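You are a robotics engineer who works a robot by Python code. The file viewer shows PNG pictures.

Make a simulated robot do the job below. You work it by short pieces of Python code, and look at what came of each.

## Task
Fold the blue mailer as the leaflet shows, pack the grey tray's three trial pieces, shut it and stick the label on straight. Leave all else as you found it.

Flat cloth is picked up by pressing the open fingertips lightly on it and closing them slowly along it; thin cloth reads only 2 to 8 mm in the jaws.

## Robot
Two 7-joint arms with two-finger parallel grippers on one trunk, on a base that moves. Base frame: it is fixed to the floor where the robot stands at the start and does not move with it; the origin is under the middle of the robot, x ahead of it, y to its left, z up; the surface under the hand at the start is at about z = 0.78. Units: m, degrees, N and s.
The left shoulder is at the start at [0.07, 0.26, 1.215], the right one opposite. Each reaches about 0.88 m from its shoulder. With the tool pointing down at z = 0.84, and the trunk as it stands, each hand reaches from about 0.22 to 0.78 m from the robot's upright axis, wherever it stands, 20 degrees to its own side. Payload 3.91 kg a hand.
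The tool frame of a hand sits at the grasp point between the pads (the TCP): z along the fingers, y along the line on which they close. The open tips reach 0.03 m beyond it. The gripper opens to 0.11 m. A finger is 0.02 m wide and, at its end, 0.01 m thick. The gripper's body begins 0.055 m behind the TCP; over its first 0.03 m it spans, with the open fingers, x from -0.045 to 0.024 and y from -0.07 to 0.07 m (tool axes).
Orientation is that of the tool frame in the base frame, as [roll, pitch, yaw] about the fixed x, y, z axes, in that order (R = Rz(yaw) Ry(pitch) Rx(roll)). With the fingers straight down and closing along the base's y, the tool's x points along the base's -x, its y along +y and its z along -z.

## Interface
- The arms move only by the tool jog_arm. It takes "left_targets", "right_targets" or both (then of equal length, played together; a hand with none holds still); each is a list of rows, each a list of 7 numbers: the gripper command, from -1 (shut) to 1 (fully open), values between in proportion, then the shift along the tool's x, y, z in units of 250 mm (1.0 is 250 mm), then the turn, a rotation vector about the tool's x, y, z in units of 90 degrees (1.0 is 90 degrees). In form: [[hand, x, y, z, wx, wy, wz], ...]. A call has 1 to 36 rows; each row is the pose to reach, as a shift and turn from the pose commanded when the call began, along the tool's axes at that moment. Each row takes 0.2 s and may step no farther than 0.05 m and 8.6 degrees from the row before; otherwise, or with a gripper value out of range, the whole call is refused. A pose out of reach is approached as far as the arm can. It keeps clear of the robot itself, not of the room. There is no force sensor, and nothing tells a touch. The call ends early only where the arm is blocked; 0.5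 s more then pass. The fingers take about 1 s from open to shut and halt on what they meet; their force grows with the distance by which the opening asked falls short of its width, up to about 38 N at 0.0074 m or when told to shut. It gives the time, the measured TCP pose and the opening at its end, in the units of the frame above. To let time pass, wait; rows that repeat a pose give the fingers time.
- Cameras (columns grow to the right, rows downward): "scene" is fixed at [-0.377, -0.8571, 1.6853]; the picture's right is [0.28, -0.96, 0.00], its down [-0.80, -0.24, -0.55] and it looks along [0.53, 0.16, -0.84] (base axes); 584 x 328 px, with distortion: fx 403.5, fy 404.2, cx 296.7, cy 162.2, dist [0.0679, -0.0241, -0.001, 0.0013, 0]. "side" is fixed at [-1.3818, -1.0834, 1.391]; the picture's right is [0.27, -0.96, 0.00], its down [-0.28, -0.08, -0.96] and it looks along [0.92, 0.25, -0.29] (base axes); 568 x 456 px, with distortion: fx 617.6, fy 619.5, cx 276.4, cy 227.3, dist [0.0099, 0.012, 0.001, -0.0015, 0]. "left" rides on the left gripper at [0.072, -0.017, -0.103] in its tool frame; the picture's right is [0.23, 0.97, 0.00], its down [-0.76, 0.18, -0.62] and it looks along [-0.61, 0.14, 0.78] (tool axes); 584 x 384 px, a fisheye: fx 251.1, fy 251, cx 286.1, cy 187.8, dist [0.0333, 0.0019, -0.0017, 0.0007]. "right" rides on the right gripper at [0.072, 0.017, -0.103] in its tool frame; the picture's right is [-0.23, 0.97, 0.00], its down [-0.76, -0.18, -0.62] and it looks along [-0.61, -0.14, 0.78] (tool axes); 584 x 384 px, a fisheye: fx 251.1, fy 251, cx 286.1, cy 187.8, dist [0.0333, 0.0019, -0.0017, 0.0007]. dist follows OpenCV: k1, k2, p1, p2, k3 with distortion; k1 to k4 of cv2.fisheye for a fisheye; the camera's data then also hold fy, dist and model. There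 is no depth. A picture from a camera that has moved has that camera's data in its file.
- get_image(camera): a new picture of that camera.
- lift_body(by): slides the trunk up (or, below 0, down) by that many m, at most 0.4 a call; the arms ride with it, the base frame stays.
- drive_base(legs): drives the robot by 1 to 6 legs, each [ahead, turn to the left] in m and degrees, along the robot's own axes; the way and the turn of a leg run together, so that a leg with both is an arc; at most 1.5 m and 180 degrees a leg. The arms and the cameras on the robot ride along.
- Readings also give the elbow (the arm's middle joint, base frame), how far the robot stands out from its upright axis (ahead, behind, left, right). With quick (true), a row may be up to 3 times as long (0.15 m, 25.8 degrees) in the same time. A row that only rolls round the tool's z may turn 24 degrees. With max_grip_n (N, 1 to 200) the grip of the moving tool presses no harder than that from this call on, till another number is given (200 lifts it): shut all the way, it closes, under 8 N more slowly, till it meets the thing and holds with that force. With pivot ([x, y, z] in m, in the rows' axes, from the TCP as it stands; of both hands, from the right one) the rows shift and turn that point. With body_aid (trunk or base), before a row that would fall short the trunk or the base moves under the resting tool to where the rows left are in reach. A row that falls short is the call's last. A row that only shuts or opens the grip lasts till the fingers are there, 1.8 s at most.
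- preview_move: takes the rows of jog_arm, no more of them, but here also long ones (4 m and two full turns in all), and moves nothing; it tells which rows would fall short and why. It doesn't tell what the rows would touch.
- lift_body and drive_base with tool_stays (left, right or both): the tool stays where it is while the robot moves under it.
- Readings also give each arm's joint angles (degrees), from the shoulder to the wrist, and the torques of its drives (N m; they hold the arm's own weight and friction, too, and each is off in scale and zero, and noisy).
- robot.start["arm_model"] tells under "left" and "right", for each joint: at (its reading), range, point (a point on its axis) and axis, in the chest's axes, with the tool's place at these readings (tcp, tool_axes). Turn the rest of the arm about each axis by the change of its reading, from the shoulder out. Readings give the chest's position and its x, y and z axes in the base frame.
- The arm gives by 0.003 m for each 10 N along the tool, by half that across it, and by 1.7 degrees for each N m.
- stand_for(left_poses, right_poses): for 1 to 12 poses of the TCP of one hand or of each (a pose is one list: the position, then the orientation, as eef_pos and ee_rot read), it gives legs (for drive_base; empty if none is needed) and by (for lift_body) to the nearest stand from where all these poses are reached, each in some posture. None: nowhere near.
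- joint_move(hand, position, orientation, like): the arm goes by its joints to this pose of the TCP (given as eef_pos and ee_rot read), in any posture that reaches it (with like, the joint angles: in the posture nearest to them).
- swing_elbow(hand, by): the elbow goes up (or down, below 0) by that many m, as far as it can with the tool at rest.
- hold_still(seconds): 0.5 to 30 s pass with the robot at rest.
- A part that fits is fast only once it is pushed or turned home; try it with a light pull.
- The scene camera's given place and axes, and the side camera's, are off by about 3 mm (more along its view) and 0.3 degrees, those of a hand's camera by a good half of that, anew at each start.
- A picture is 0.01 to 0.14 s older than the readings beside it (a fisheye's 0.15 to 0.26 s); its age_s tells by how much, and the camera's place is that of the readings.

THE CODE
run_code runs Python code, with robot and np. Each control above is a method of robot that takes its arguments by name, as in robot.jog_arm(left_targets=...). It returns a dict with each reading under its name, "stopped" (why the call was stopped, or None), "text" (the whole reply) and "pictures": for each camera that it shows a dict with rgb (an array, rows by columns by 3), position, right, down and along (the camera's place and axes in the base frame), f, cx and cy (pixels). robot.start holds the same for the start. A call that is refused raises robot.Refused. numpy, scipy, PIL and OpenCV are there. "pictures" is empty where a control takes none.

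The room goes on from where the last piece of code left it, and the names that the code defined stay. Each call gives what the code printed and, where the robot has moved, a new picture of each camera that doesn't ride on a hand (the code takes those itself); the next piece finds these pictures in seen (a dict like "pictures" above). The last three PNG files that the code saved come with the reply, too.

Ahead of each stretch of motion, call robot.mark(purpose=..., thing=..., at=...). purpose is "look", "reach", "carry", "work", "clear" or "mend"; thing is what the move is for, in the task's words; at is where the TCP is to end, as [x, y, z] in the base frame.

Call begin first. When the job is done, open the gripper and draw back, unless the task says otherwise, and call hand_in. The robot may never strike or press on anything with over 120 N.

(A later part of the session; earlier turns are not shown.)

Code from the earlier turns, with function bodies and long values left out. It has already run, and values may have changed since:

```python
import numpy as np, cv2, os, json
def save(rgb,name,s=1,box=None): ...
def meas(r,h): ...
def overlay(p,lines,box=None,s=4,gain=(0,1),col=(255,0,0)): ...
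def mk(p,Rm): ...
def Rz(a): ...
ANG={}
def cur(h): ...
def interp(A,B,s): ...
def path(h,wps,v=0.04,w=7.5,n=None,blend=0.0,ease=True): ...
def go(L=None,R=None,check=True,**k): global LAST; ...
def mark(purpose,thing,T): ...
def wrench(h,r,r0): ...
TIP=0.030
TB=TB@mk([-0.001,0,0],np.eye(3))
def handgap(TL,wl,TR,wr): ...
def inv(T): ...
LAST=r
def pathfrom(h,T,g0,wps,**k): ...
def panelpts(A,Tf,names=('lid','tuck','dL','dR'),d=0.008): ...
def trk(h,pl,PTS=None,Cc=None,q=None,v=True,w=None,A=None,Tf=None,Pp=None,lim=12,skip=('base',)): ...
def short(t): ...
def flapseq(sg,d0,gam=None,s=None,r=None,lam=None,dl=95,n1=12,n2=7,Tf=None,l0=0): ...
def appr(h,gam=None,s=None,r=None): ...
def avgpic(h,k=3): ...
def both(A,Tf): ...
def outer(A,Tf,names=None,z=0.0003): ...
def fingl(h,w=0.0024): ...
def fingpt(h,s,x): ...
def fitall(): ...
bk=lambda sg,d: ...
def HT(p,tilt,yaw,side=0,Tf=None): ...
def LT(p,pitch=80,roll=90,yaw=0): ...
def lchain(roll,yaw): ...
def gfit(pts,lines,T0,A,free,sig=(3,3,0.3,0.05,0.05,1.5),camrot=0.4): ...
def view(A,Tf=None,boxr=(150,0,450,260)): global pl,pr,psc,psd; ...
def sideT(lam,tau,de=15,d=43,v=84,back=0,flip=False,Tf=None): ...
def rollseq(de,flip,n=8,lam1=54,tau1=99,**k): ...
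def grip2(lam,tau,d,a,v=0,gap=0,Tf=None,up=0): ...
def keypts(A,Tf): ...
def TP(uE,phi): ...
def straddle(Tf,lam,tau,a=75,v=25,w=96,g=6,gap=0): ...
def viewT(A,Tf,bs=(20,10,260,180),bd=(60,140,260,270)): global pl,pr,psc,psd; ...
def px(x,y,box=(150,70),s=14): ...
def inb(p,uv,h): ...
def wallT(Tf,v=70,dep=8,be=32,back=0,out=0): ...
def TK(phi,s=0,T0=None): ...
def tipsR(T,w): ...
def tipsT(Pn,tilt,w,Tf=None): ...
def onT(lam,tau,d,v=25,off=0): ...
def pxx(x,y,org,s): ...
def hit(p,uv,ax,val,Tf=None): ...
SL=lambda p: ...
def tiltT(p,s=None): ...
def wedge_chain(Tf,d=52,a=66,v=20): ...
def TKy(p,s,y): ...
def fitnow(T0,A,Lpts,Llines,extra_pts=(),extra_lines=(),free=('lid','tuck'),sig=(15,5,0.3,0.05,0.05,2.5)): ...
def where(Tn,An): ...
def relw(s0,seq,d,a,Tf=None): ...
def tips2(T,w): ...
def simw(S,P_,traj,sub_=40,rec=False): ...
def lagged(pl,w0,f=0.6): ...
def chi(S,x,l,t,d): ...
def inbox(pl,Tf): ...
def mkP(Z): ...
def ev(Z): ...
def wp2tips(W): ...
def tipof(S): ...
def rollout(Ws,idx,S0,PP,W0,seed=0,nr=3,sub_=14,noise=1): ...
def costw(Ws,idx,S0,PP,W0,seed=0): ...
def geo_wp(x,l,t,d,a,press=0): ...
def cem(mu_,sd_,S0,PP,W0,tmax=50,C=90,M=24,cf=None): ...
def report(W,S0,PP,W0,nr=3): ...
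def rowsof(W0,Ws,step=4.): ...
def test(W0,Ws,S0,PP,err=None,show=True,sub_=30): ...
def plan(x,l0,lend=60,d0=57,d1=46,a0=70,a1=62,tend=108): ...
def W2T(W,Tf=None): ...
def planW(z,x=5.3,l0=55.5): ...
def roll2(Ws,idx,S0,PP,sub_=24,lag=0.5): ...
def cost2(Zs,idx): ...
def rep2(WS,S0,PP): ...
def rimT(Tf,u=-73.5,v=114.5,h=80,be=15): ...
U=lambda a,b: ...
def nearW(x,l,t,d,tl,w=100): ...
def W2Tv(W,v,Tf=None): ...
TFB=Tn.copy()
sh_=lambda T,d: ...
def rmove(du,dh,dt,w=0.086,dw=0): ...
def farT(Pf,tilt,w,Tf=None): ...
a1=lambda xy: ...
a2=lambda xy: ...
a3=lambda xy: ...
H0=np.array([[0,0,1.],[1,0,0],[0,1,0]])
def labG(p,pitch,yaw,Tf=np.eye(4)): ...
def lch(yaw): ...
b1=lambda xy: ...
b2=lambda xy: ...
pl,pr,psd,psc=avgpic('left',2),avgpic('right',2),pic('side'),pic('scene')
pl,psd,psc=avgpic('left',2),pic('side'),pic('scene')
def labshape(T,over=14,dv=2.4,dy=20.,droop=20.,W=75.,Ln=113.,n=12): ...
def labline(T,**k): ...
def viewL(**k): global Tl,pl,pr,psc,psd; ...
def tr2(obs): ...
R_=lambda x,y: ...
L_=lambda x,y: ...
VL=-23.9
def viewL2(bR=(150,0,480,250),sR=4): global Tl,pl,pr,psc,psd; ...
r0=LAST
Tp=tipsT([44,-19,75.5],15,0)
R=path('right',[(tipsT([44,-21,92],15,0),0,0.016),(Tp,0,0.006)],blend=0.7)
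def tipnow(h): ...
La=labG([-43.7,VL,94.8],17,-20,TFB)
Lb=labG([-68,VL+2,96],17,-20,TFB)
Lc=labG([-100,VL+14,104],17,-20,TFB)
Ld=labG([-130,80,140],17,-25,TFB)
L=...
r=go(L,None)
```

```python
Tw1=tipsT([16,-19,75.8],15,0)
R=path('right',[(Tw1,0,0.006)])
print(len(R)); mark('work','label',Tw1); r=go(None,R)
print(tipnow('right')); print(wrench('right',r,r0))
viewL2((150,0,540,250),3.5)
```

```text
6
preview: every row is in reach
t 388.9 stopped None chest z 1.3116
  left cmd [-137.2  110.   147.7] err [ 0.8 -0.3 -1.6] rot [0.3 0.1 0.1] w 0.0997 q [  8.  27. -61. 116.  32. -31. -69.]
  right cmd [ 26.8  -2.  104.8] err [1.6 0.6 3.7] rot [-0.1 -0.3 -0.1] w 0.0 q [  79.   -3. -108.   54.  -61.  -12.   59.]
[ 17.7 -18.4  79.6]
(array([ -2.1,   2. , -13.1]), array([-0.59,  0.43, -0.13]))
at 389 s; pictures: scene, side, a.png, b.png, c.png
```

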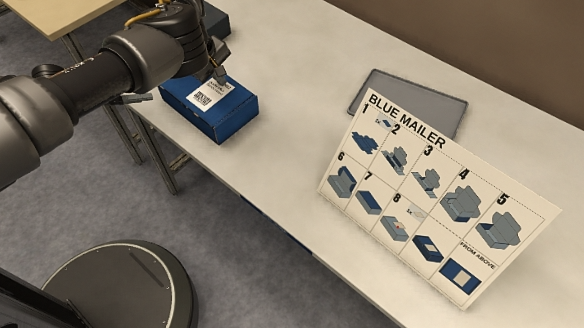

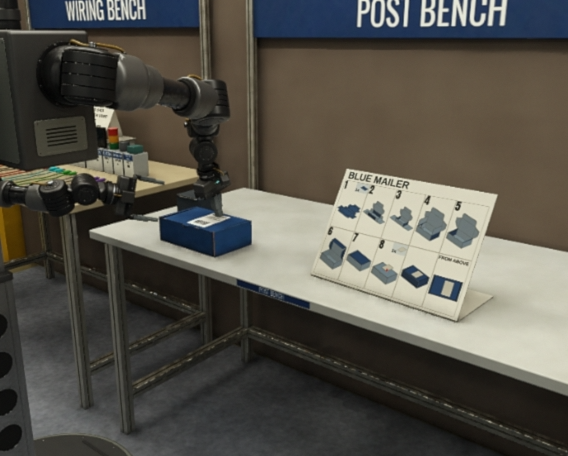

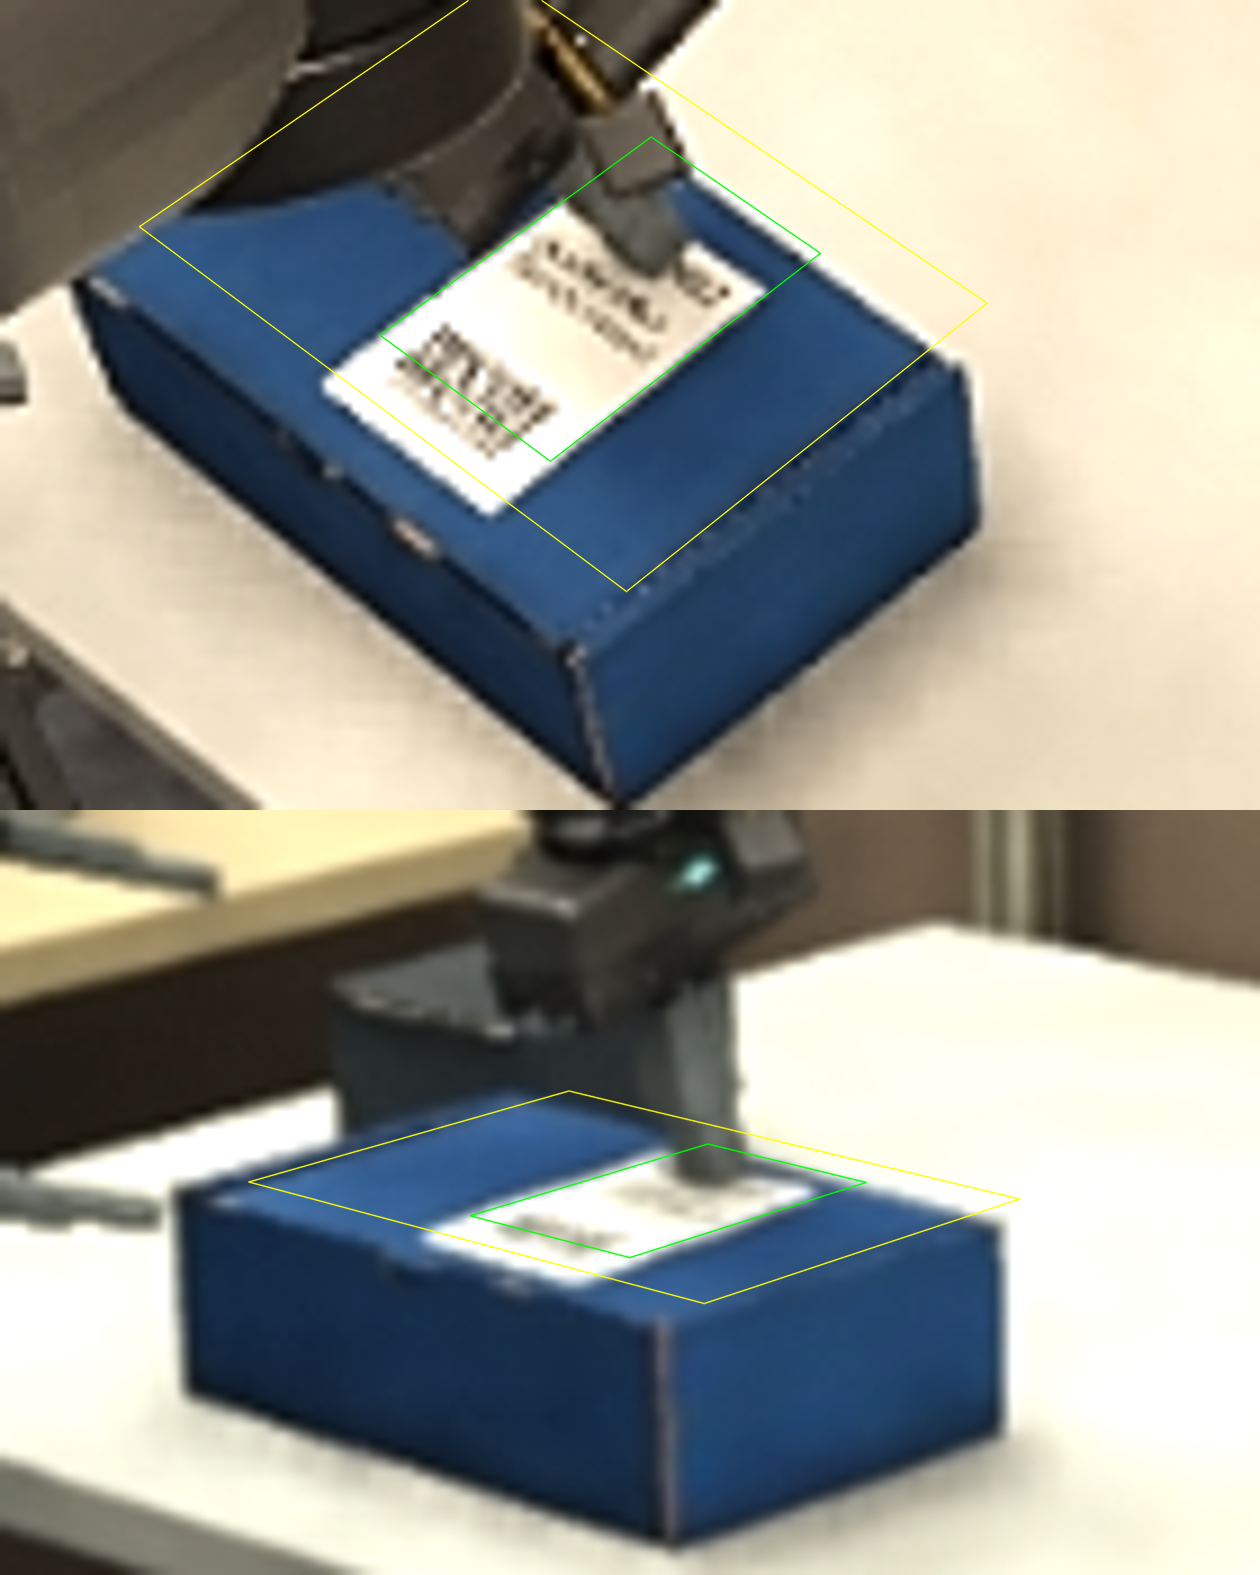

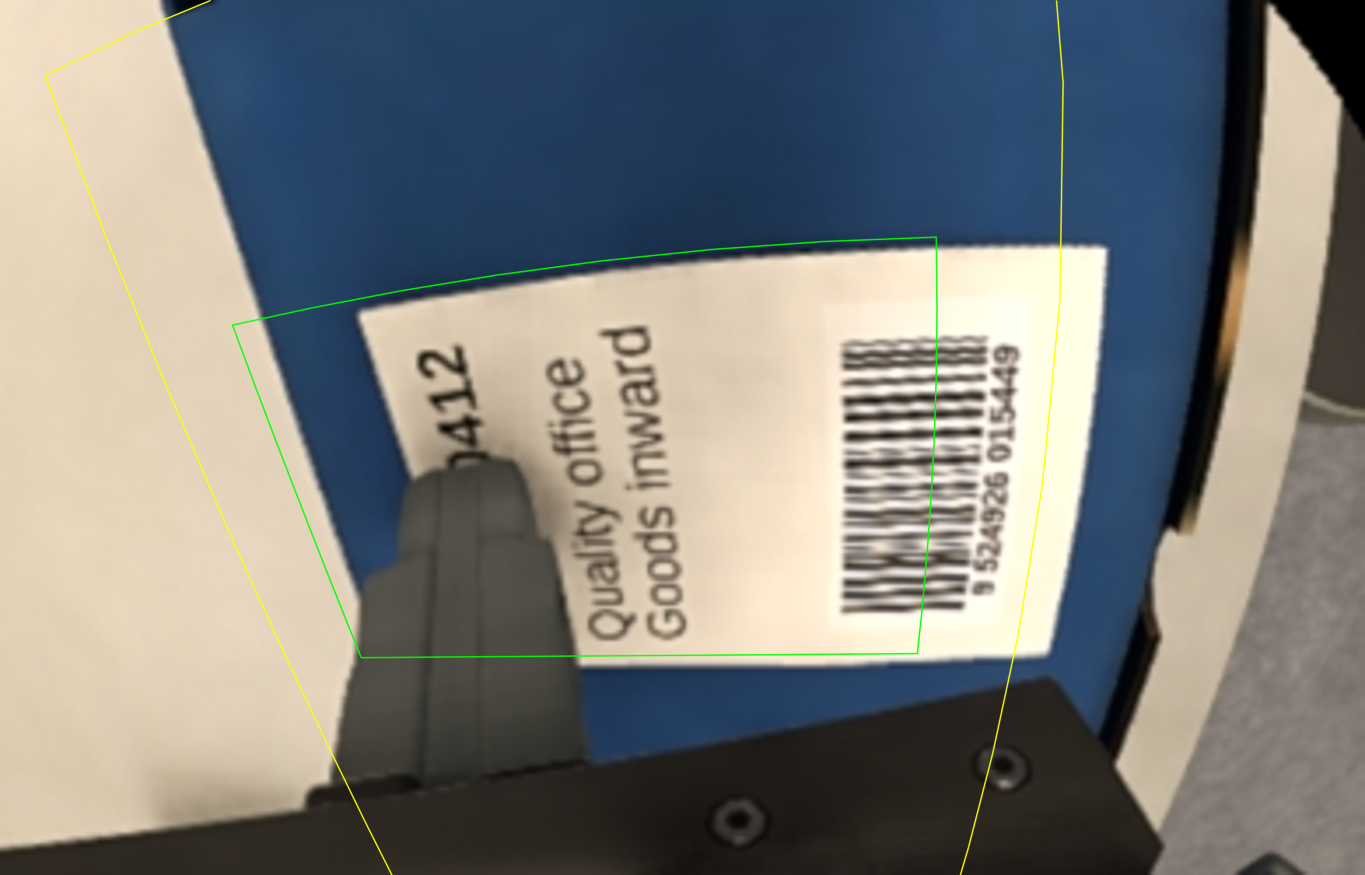

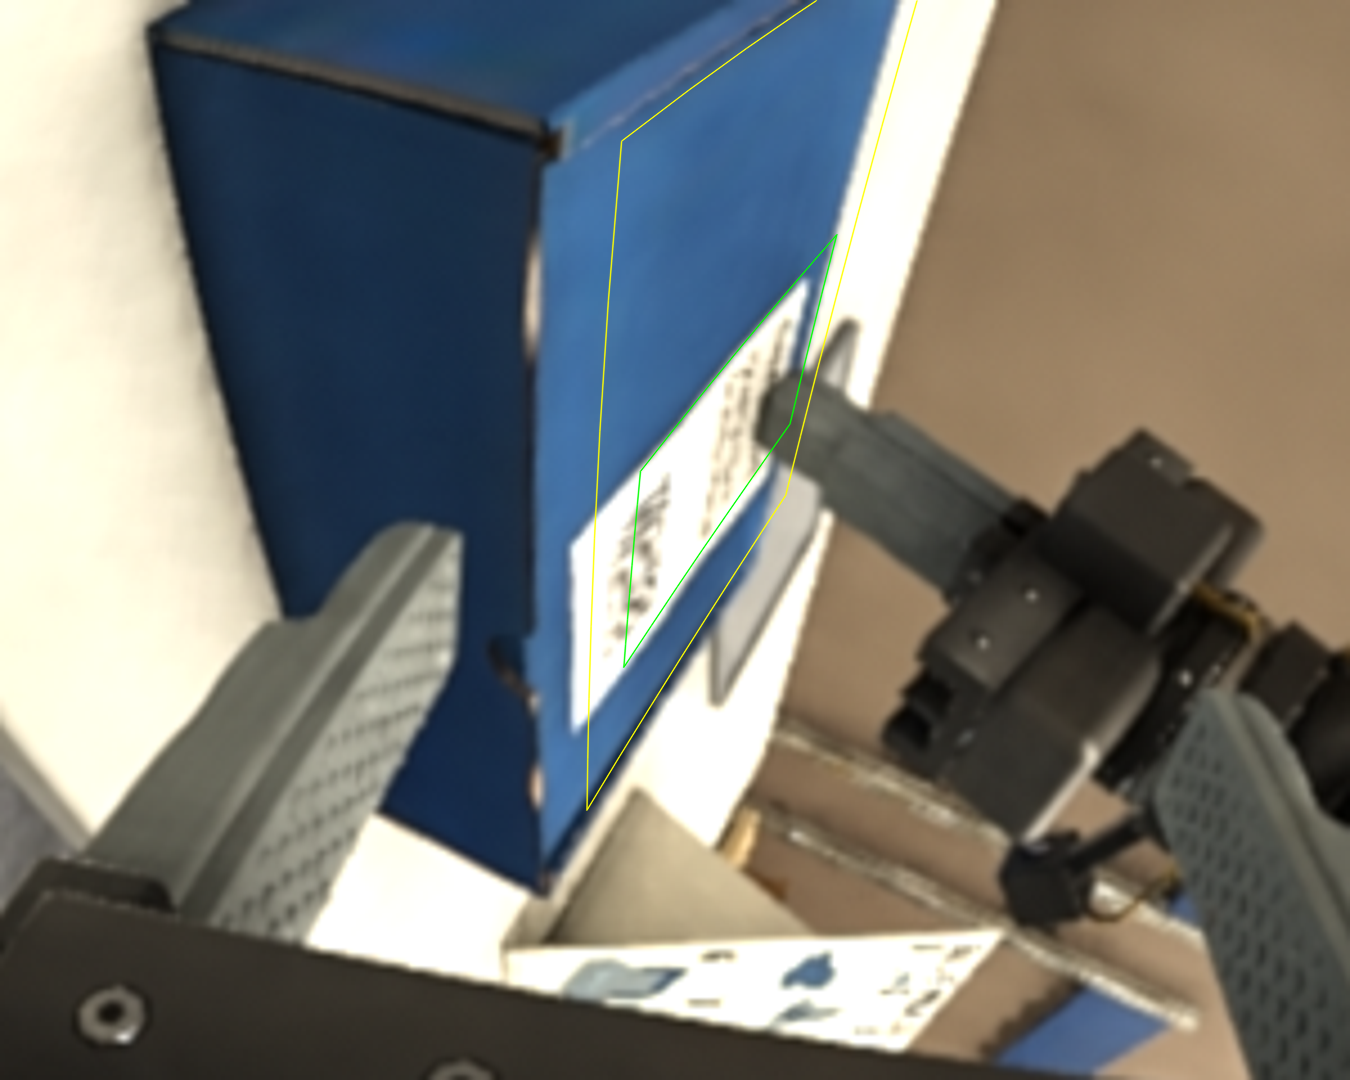

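```python
# kinks seen on the label's left edge while it was held -> length of its flat stretches
Tl=inv(TB)@pl['tool']; Tlab=mk(Tl[:3,3]+Tl[:3,2]*TIP,Tl[:3,:3]@H0.T@Rz(20))
print([hit(pl,pxx(x,y,(240,0),7),1,39.9,Tlab) for x,y in ((430,790),(447,475),(360,260),(288,118))])
print([hit(pl,pxx(x,y,(100,0),4.5),1,39.9,Tlab) for x,y in ((908,510),(912,310),(945,190),(1017,118))])
R_=lambda x,y:pxx(x,y,(150,0),3.5)
print('label',[hit(pr,R_(*q),2,76.5)[:2] for q in ((359,312),(1107,246),(1048,654),(585,665))])
print('hinge',[hit(pr,R_(*q),2,76)[:2] for q in ((166,20),(262,322),(358,595))],'front',[hit(pr,R_(*q),2,76)[:2] for q in ((1230,5),(1213,250),(1170,510),(1103,725))])
```

```text
[array([-14.3,  39.9,  -0.1]), array([24.3, 39.9, -0.1]), array([60.8, 39.9, -9.3]), array([ 94.6,  39.9, -19.4])]
[array([-14.6,  39.9,   0.1]), array([22.9, 39.9, -0.7]), array([59.9, 39.9,  3.2]), array([98.7, 39.9, 16. ])]
label [array([ 29.7, -54.7]), array([-84.8, -55.7]), array([-84.6,  19.4]), array([ 5.1, 21.5])]
hinge [array([  47. , -109.6]), array([ 48.3, -56.1]), array([49.2,  2.8])] front [array([-103.4,  -90.9]), array([-102.4,  -55.8]), array([-102.3,  -11.4]), array([-100.6,   38.6])]
at 389 s; pictures: none, as the robot has not moved
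```

```python
TFB_old=TFB.copy(); TFB=TFB@mk(np.array([-0.026,0.001,0]),np.eye(3))
def dab(Tfrom,u,h,v=-19,up=88,tilt=15):
    p0=(inv(TFB)@Tfrom); p0=(p0[:3,3]+p0[:3,2]*TIP)*1e3
    wp=[(tipsT([p0[0],p0[1],up-2],tilt,0),0,0.007),(tipsT([(p0[0]+u)/2,(p0[1]+v)/2,up+3],tilt,0),0,0.016),(tipsT([u,v,up-2],tilt,0),0,0.016),(tipsT([u,v,h],tilt,0),0,0.005)]
    o=pathfrom('right',Tfrom,0,wp,blend=0.3); return o+[o[-1]]
R1=dab(cur('right'),4,75.0); R2=dab(R1[-1][0],-35,74.0)
print(len(R1),len(R2)); trk('right',R1+R2,PTS=panelpts(ANG,TFB),lim=0)
print([handgap(cur('left'),0.1,T,0) for T,_ in R1+R2])
```

```text
9 9
  [ 27.  -2. 108.] [  79.   -2. -108.   55.  -62.  -12.   59.] e 0.0 m 21 lid 169 leaf 337  f+/lid:-1 f-/lid:-0.2
  [ 26.  -2. 114.] [  79.   -2. -107.   56.  -62.  -13.   59.] e 0.0 m 21 lid 176 leaf 337  
  [ 16.  -2. 118.] [  80.   -1. -106.   60.  -64.  -15.   62.] e 0.0 m 20 lid 180 leaf 333  
  [  2.  -1. 118.] [  79.    0. -106.   65.  -65.  -17.   65.] e 0.0 m 19 lid 181 leaf 329  
  [-10.  -1. 115.] [  79.    1. -105.   68.  -65.  -18.   67.] e 0.0 m 19 lid 177 leaf 325  
  [-11.  -1. 110.] [  79.    1. -106.   68.  -65.  -19.   67.] e 0.0 m 19 lid 173 leaf 325  
  [-11.  -1. 106.] [  78.    1. -106.   67.  -65.  -19.   66.] e 0.0 m 19 lid 169 leaf 325  f+/lid:-1 f-/lid:-1.1
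  [-11.  -1. 104.] [  78.    1. -106.   67.  -64.  -19.   66.] e 0.0 m 20 lid 166 leaf 325  f+/lid:-1.1 f-/lid:-1.1
  [-11.  -1. 104.] [  78.    1. -106.   67.  -64.  -19.   66.] e 0.0 m 20 lid 166 leaf 325  f+/lid:-1.1 f-/lid:-1.1
  [-11.  -1. 107.] [  78.    1. -105.   67.  -65.  -19.   66.] e 0.0 m 19 lid 170 leaf 325  f+/lid:-0.8 f-/lid:-0.8
  [-12.  -1. 114.] [  79.    1. -105.   68.  -66.  -19.   67.] e 0.0 m 18 lid 176 leaf 325  
  [-23.  -1. 118.] [  79.    2. -105.   72.  -67.  -20.   69.] e 0.0 m 17 lid 181 leaf 323  
  [-37.  -1. 118.] [  79.    3. -104.   76.  -68.  -22.   72.] e 0.0 m 16 lid 182 leaf 320  
  [-49.  -1. 114.] [  78.    3. -105.   78.  -69.  -23.   75.] e 0.0 m 15 lid 180 leaf 318  
  [-50.  -1. 110.] [  78.    3. -105.   78.  -68.  -23.   74.] e 0.0 m 16 lid 176 leaf 318  f+/lid:-0.6
  [-50.  -1. 105.] [  77.    3. -105.   78.  -68.  -23.   74.] e 0.0 m 16 lid 171 leaf 318  f+/lid:-1 f-/lid:-1.1
  [-50.  -1. 103.] [  77.    3. -106.   77.  -67.  -23.   74.] e 0.0 m 17 lid 169 leaf 317  f+/lid:-0.9 f-/lid:-1.1
  [-50.  -1. 103.] [  77.    3. -106.   77.  -67.  -23.   74.] e 0.0 m 17 lid 169 leaf 317  f+/lid:-0.9 f-/lid:-1.1
[67, 66, 58, 51, 46, 45, 46, 46, 46, 46, 45, 44, 44, 44, 44, 44, 44, 44]
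at 389 s; pictures: none, as the robot has not moved
```

```python
R1=dab(cur('right'),4,75.3)
mark('work','label',R1[-1][0]); r=go(None,R1)
print(tipnow('right')); print(wrench('right',r,r0))
viewL2((100,0,500,250),3.4)
```

```text
preview: every row is in reach
t 390.7 stopped None chest z 1.3099
  left cmd [-137.2  110.   147.7] err [ 0.4 -0.4 -1.3] rot [0.2 0.  0.1] w 0.0997 q [  8.  27. -61. 116.  32. -31. -69.]
  right cmd [-11.2  -0.9 104.2] err [0.1 0.7 2.6] rot [-0.   0.1  0.1] w 0.0 q [  79.    0. -108.   67.  -64.  -17.   67.]
[  4.1 -18.3  77.9]
(array([-0. ,  3.7, -8.5]), array([-0.85,  0.1 , -0.22]))
at 391 s; pictures: scene, side, a.png, b.png, c.png
```

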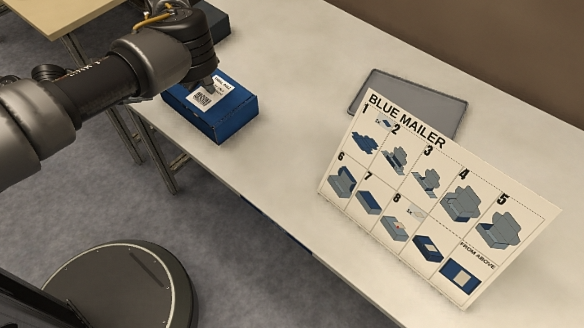

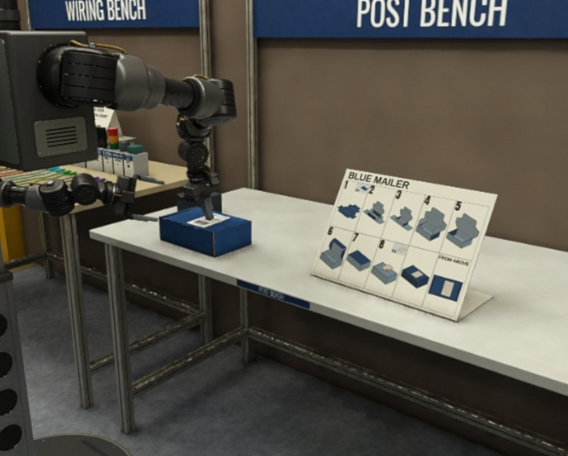

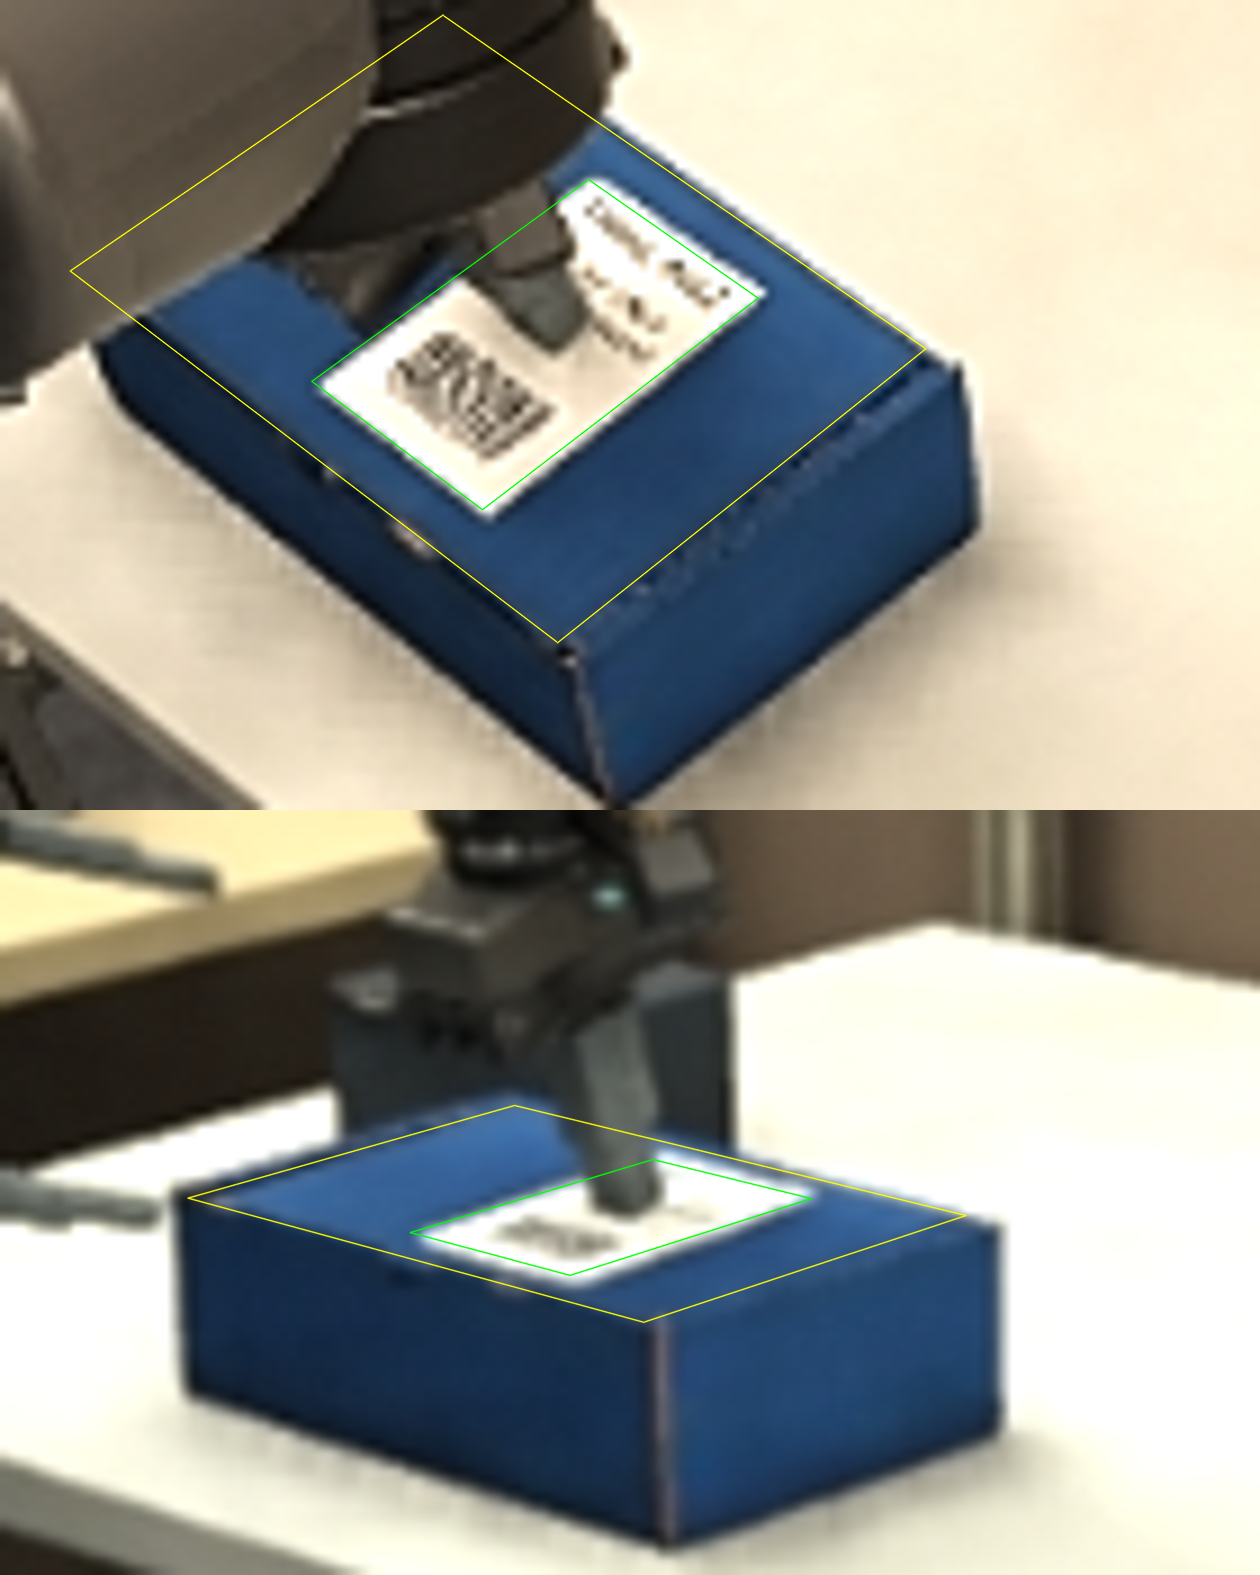

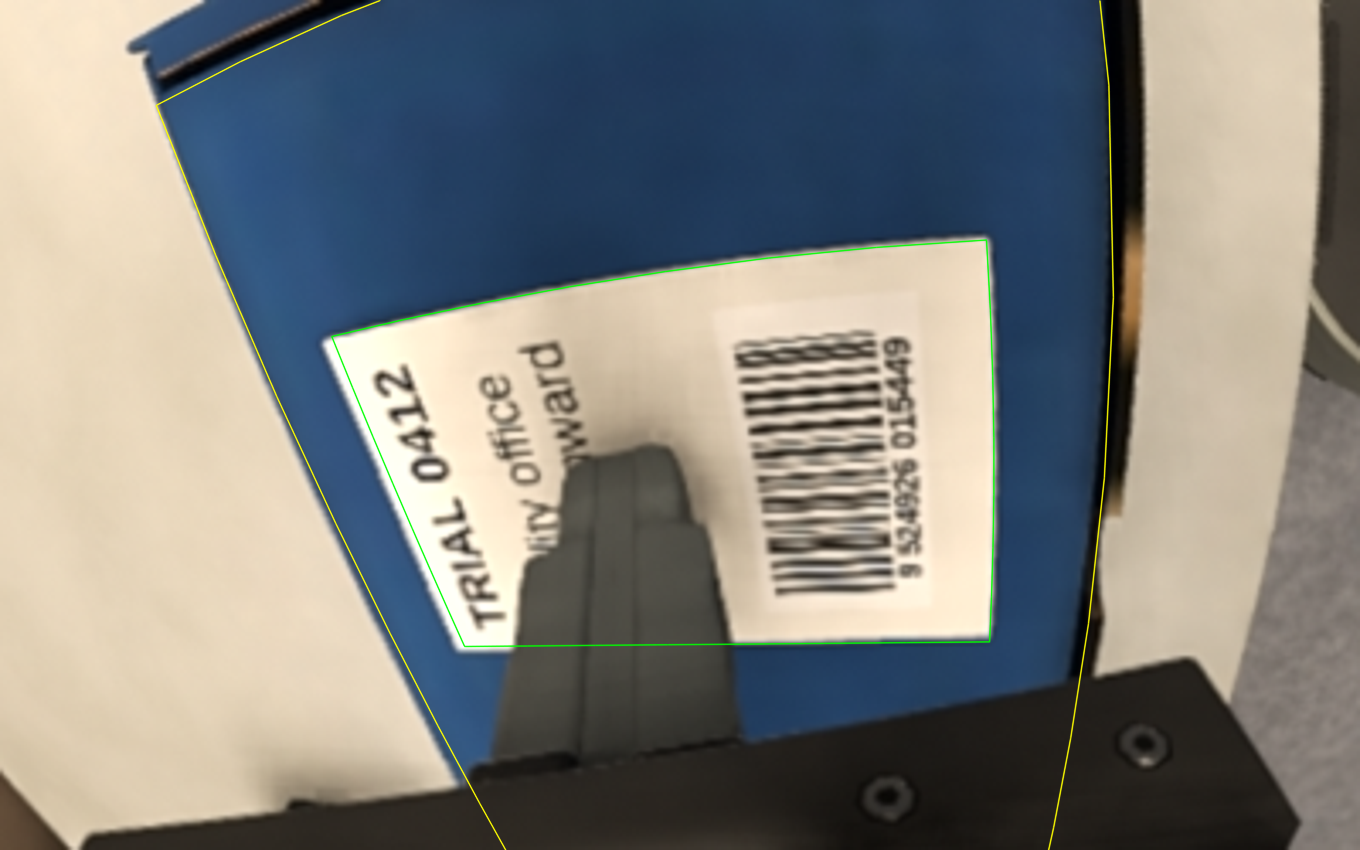

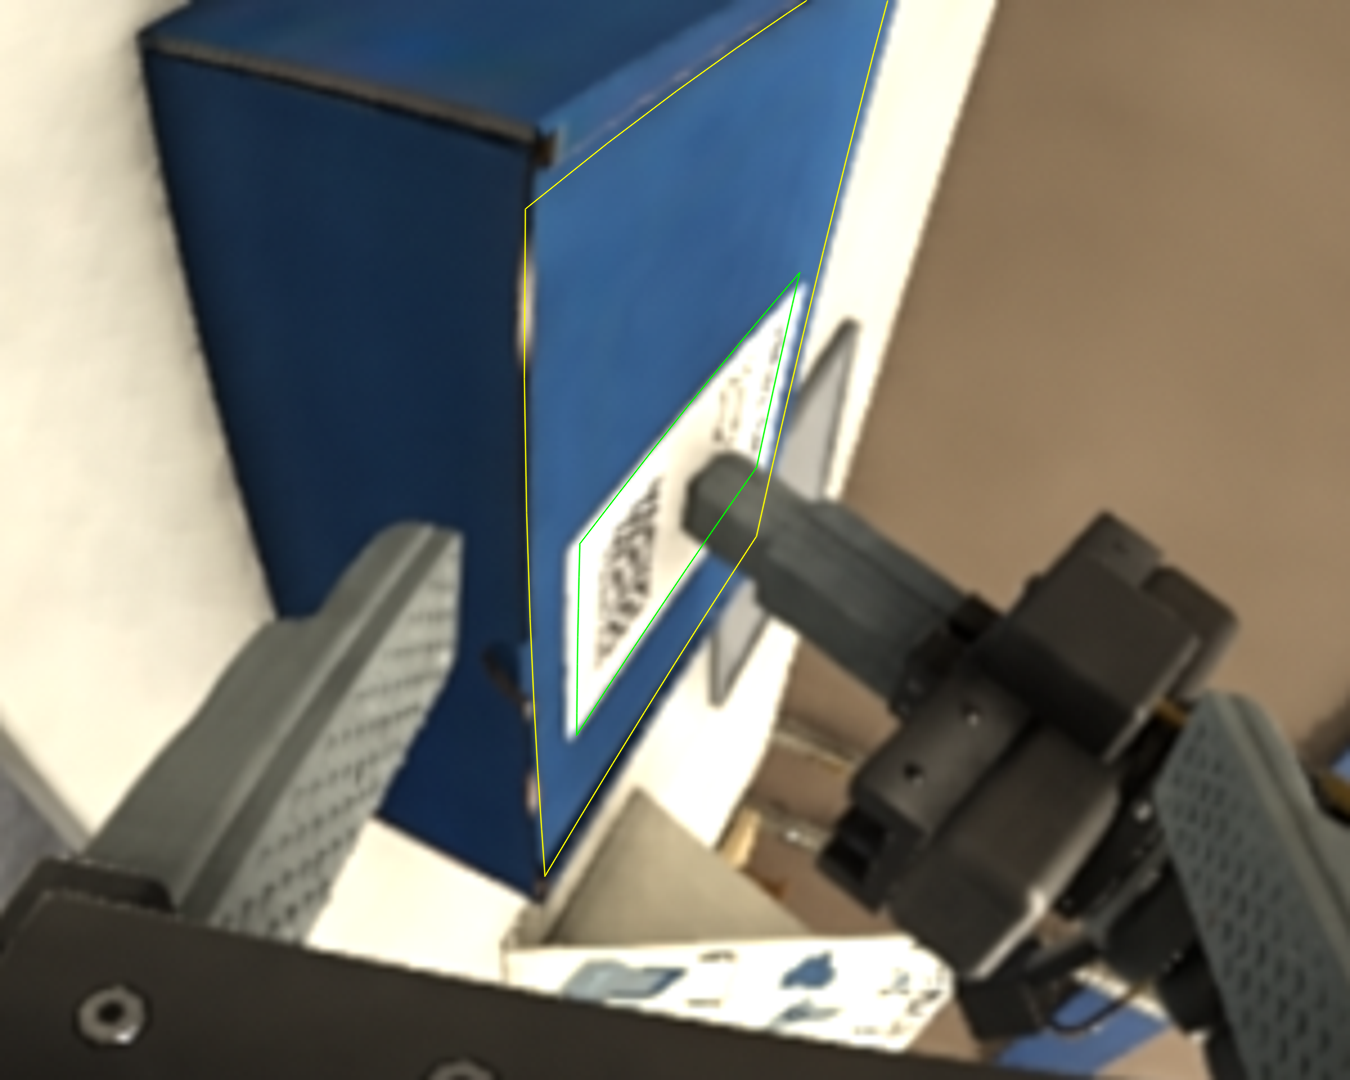

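```python
pr=avgpic('right',4); pl=avgpic('left',4)
save(overlay(pr,[],(175,50,410,205),5.8,(0,2.0)),'a.png')
save(overlay(pl,[],(210,45,300,180),9,(0,1.2)),'b.png')
```

```text
at 391 s; pictures: a.png, b.png
```

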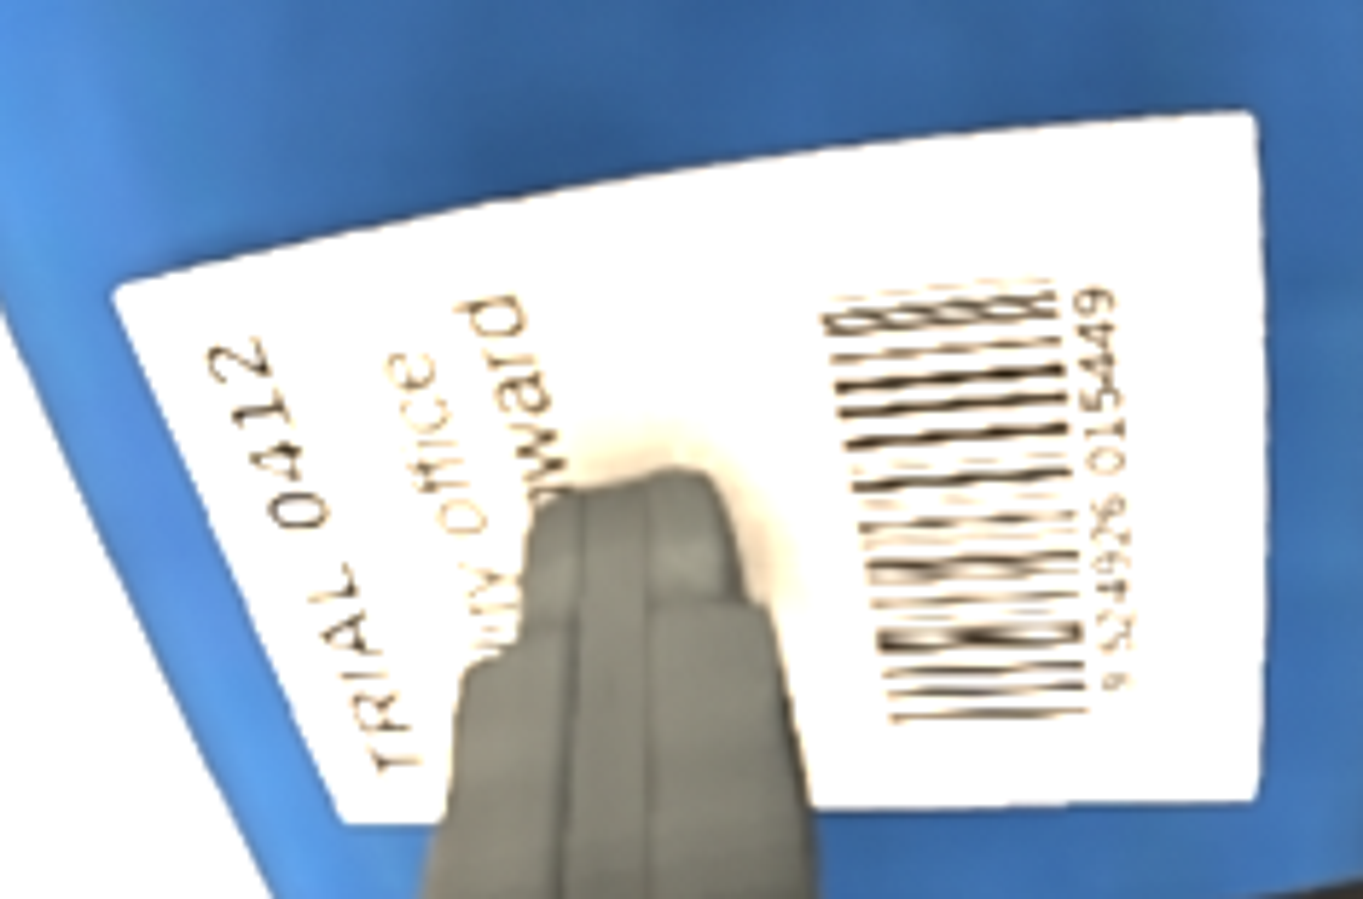

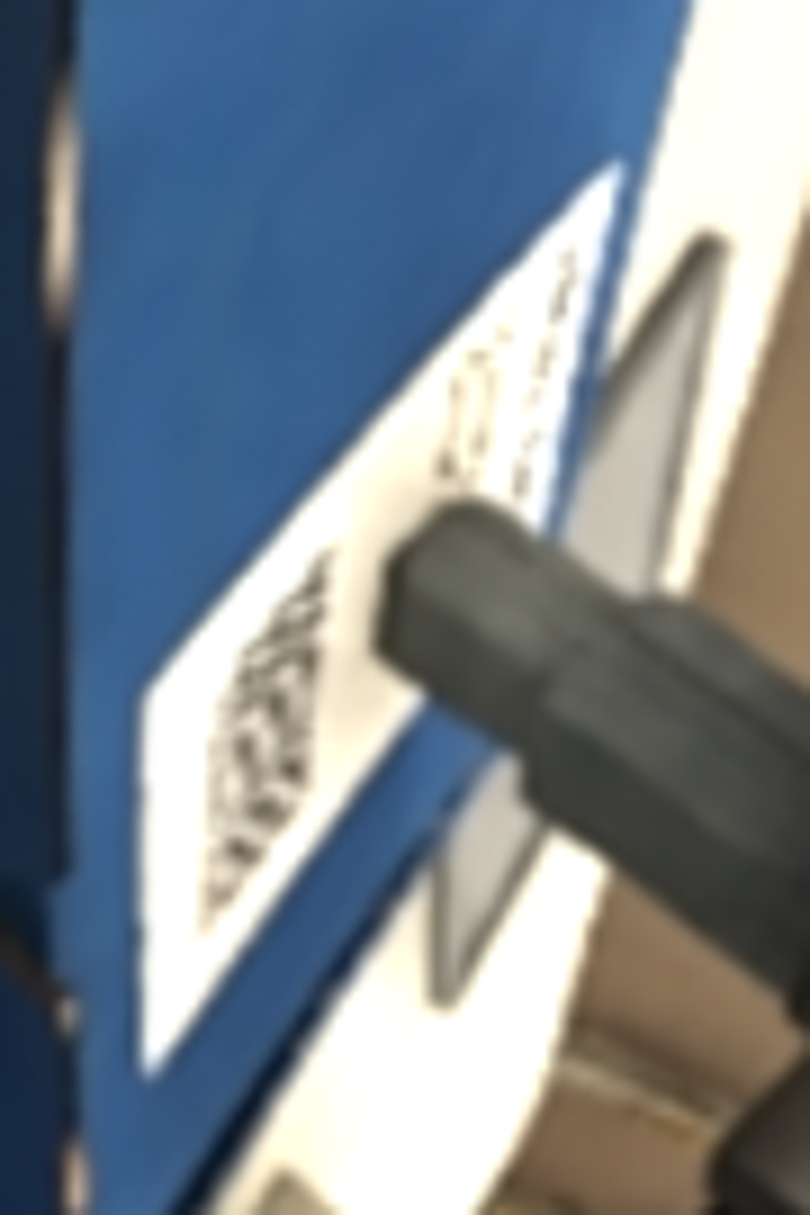

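```python
prm=pr
R2=dab(cur('right'),-35,73.8)
mark('work','label',R2[-1][0]); r=go(None,R2)
print(tipnow('right')); print(wrench('right',r,r0))
viewL2((60,0,460,250),3.4)
save(overlay(pr,[],(120,55,355,210),5.8,(0,2.0)),'a.png')
```

```text
preview: every row is in reach
t 392.6 stopped None chest z 1.3099
  left cmd [-137.2  110.   147.7] err [ 0.5 -0.3 -1.4] rot [0.2 0.  0.1] w 0.0997 q [  8.  27. -61. 116.  32. -31. -69.]
  right cmd [-50.2  -0.9 102.7] err [0.8 0.9 2.8] rot [-0.1  0.1  0.1] w 0.0 q [  78.    2. -107.   77.  -67.  -22.   75.]
[-34.2 -18.2  76.6]
(array([-4.5,  0.2, -8.6]), array([ 0.11, -0.7 ,  0.08]))
at 393 s; pictures: scene, side, b.png, c.png, a.png
```

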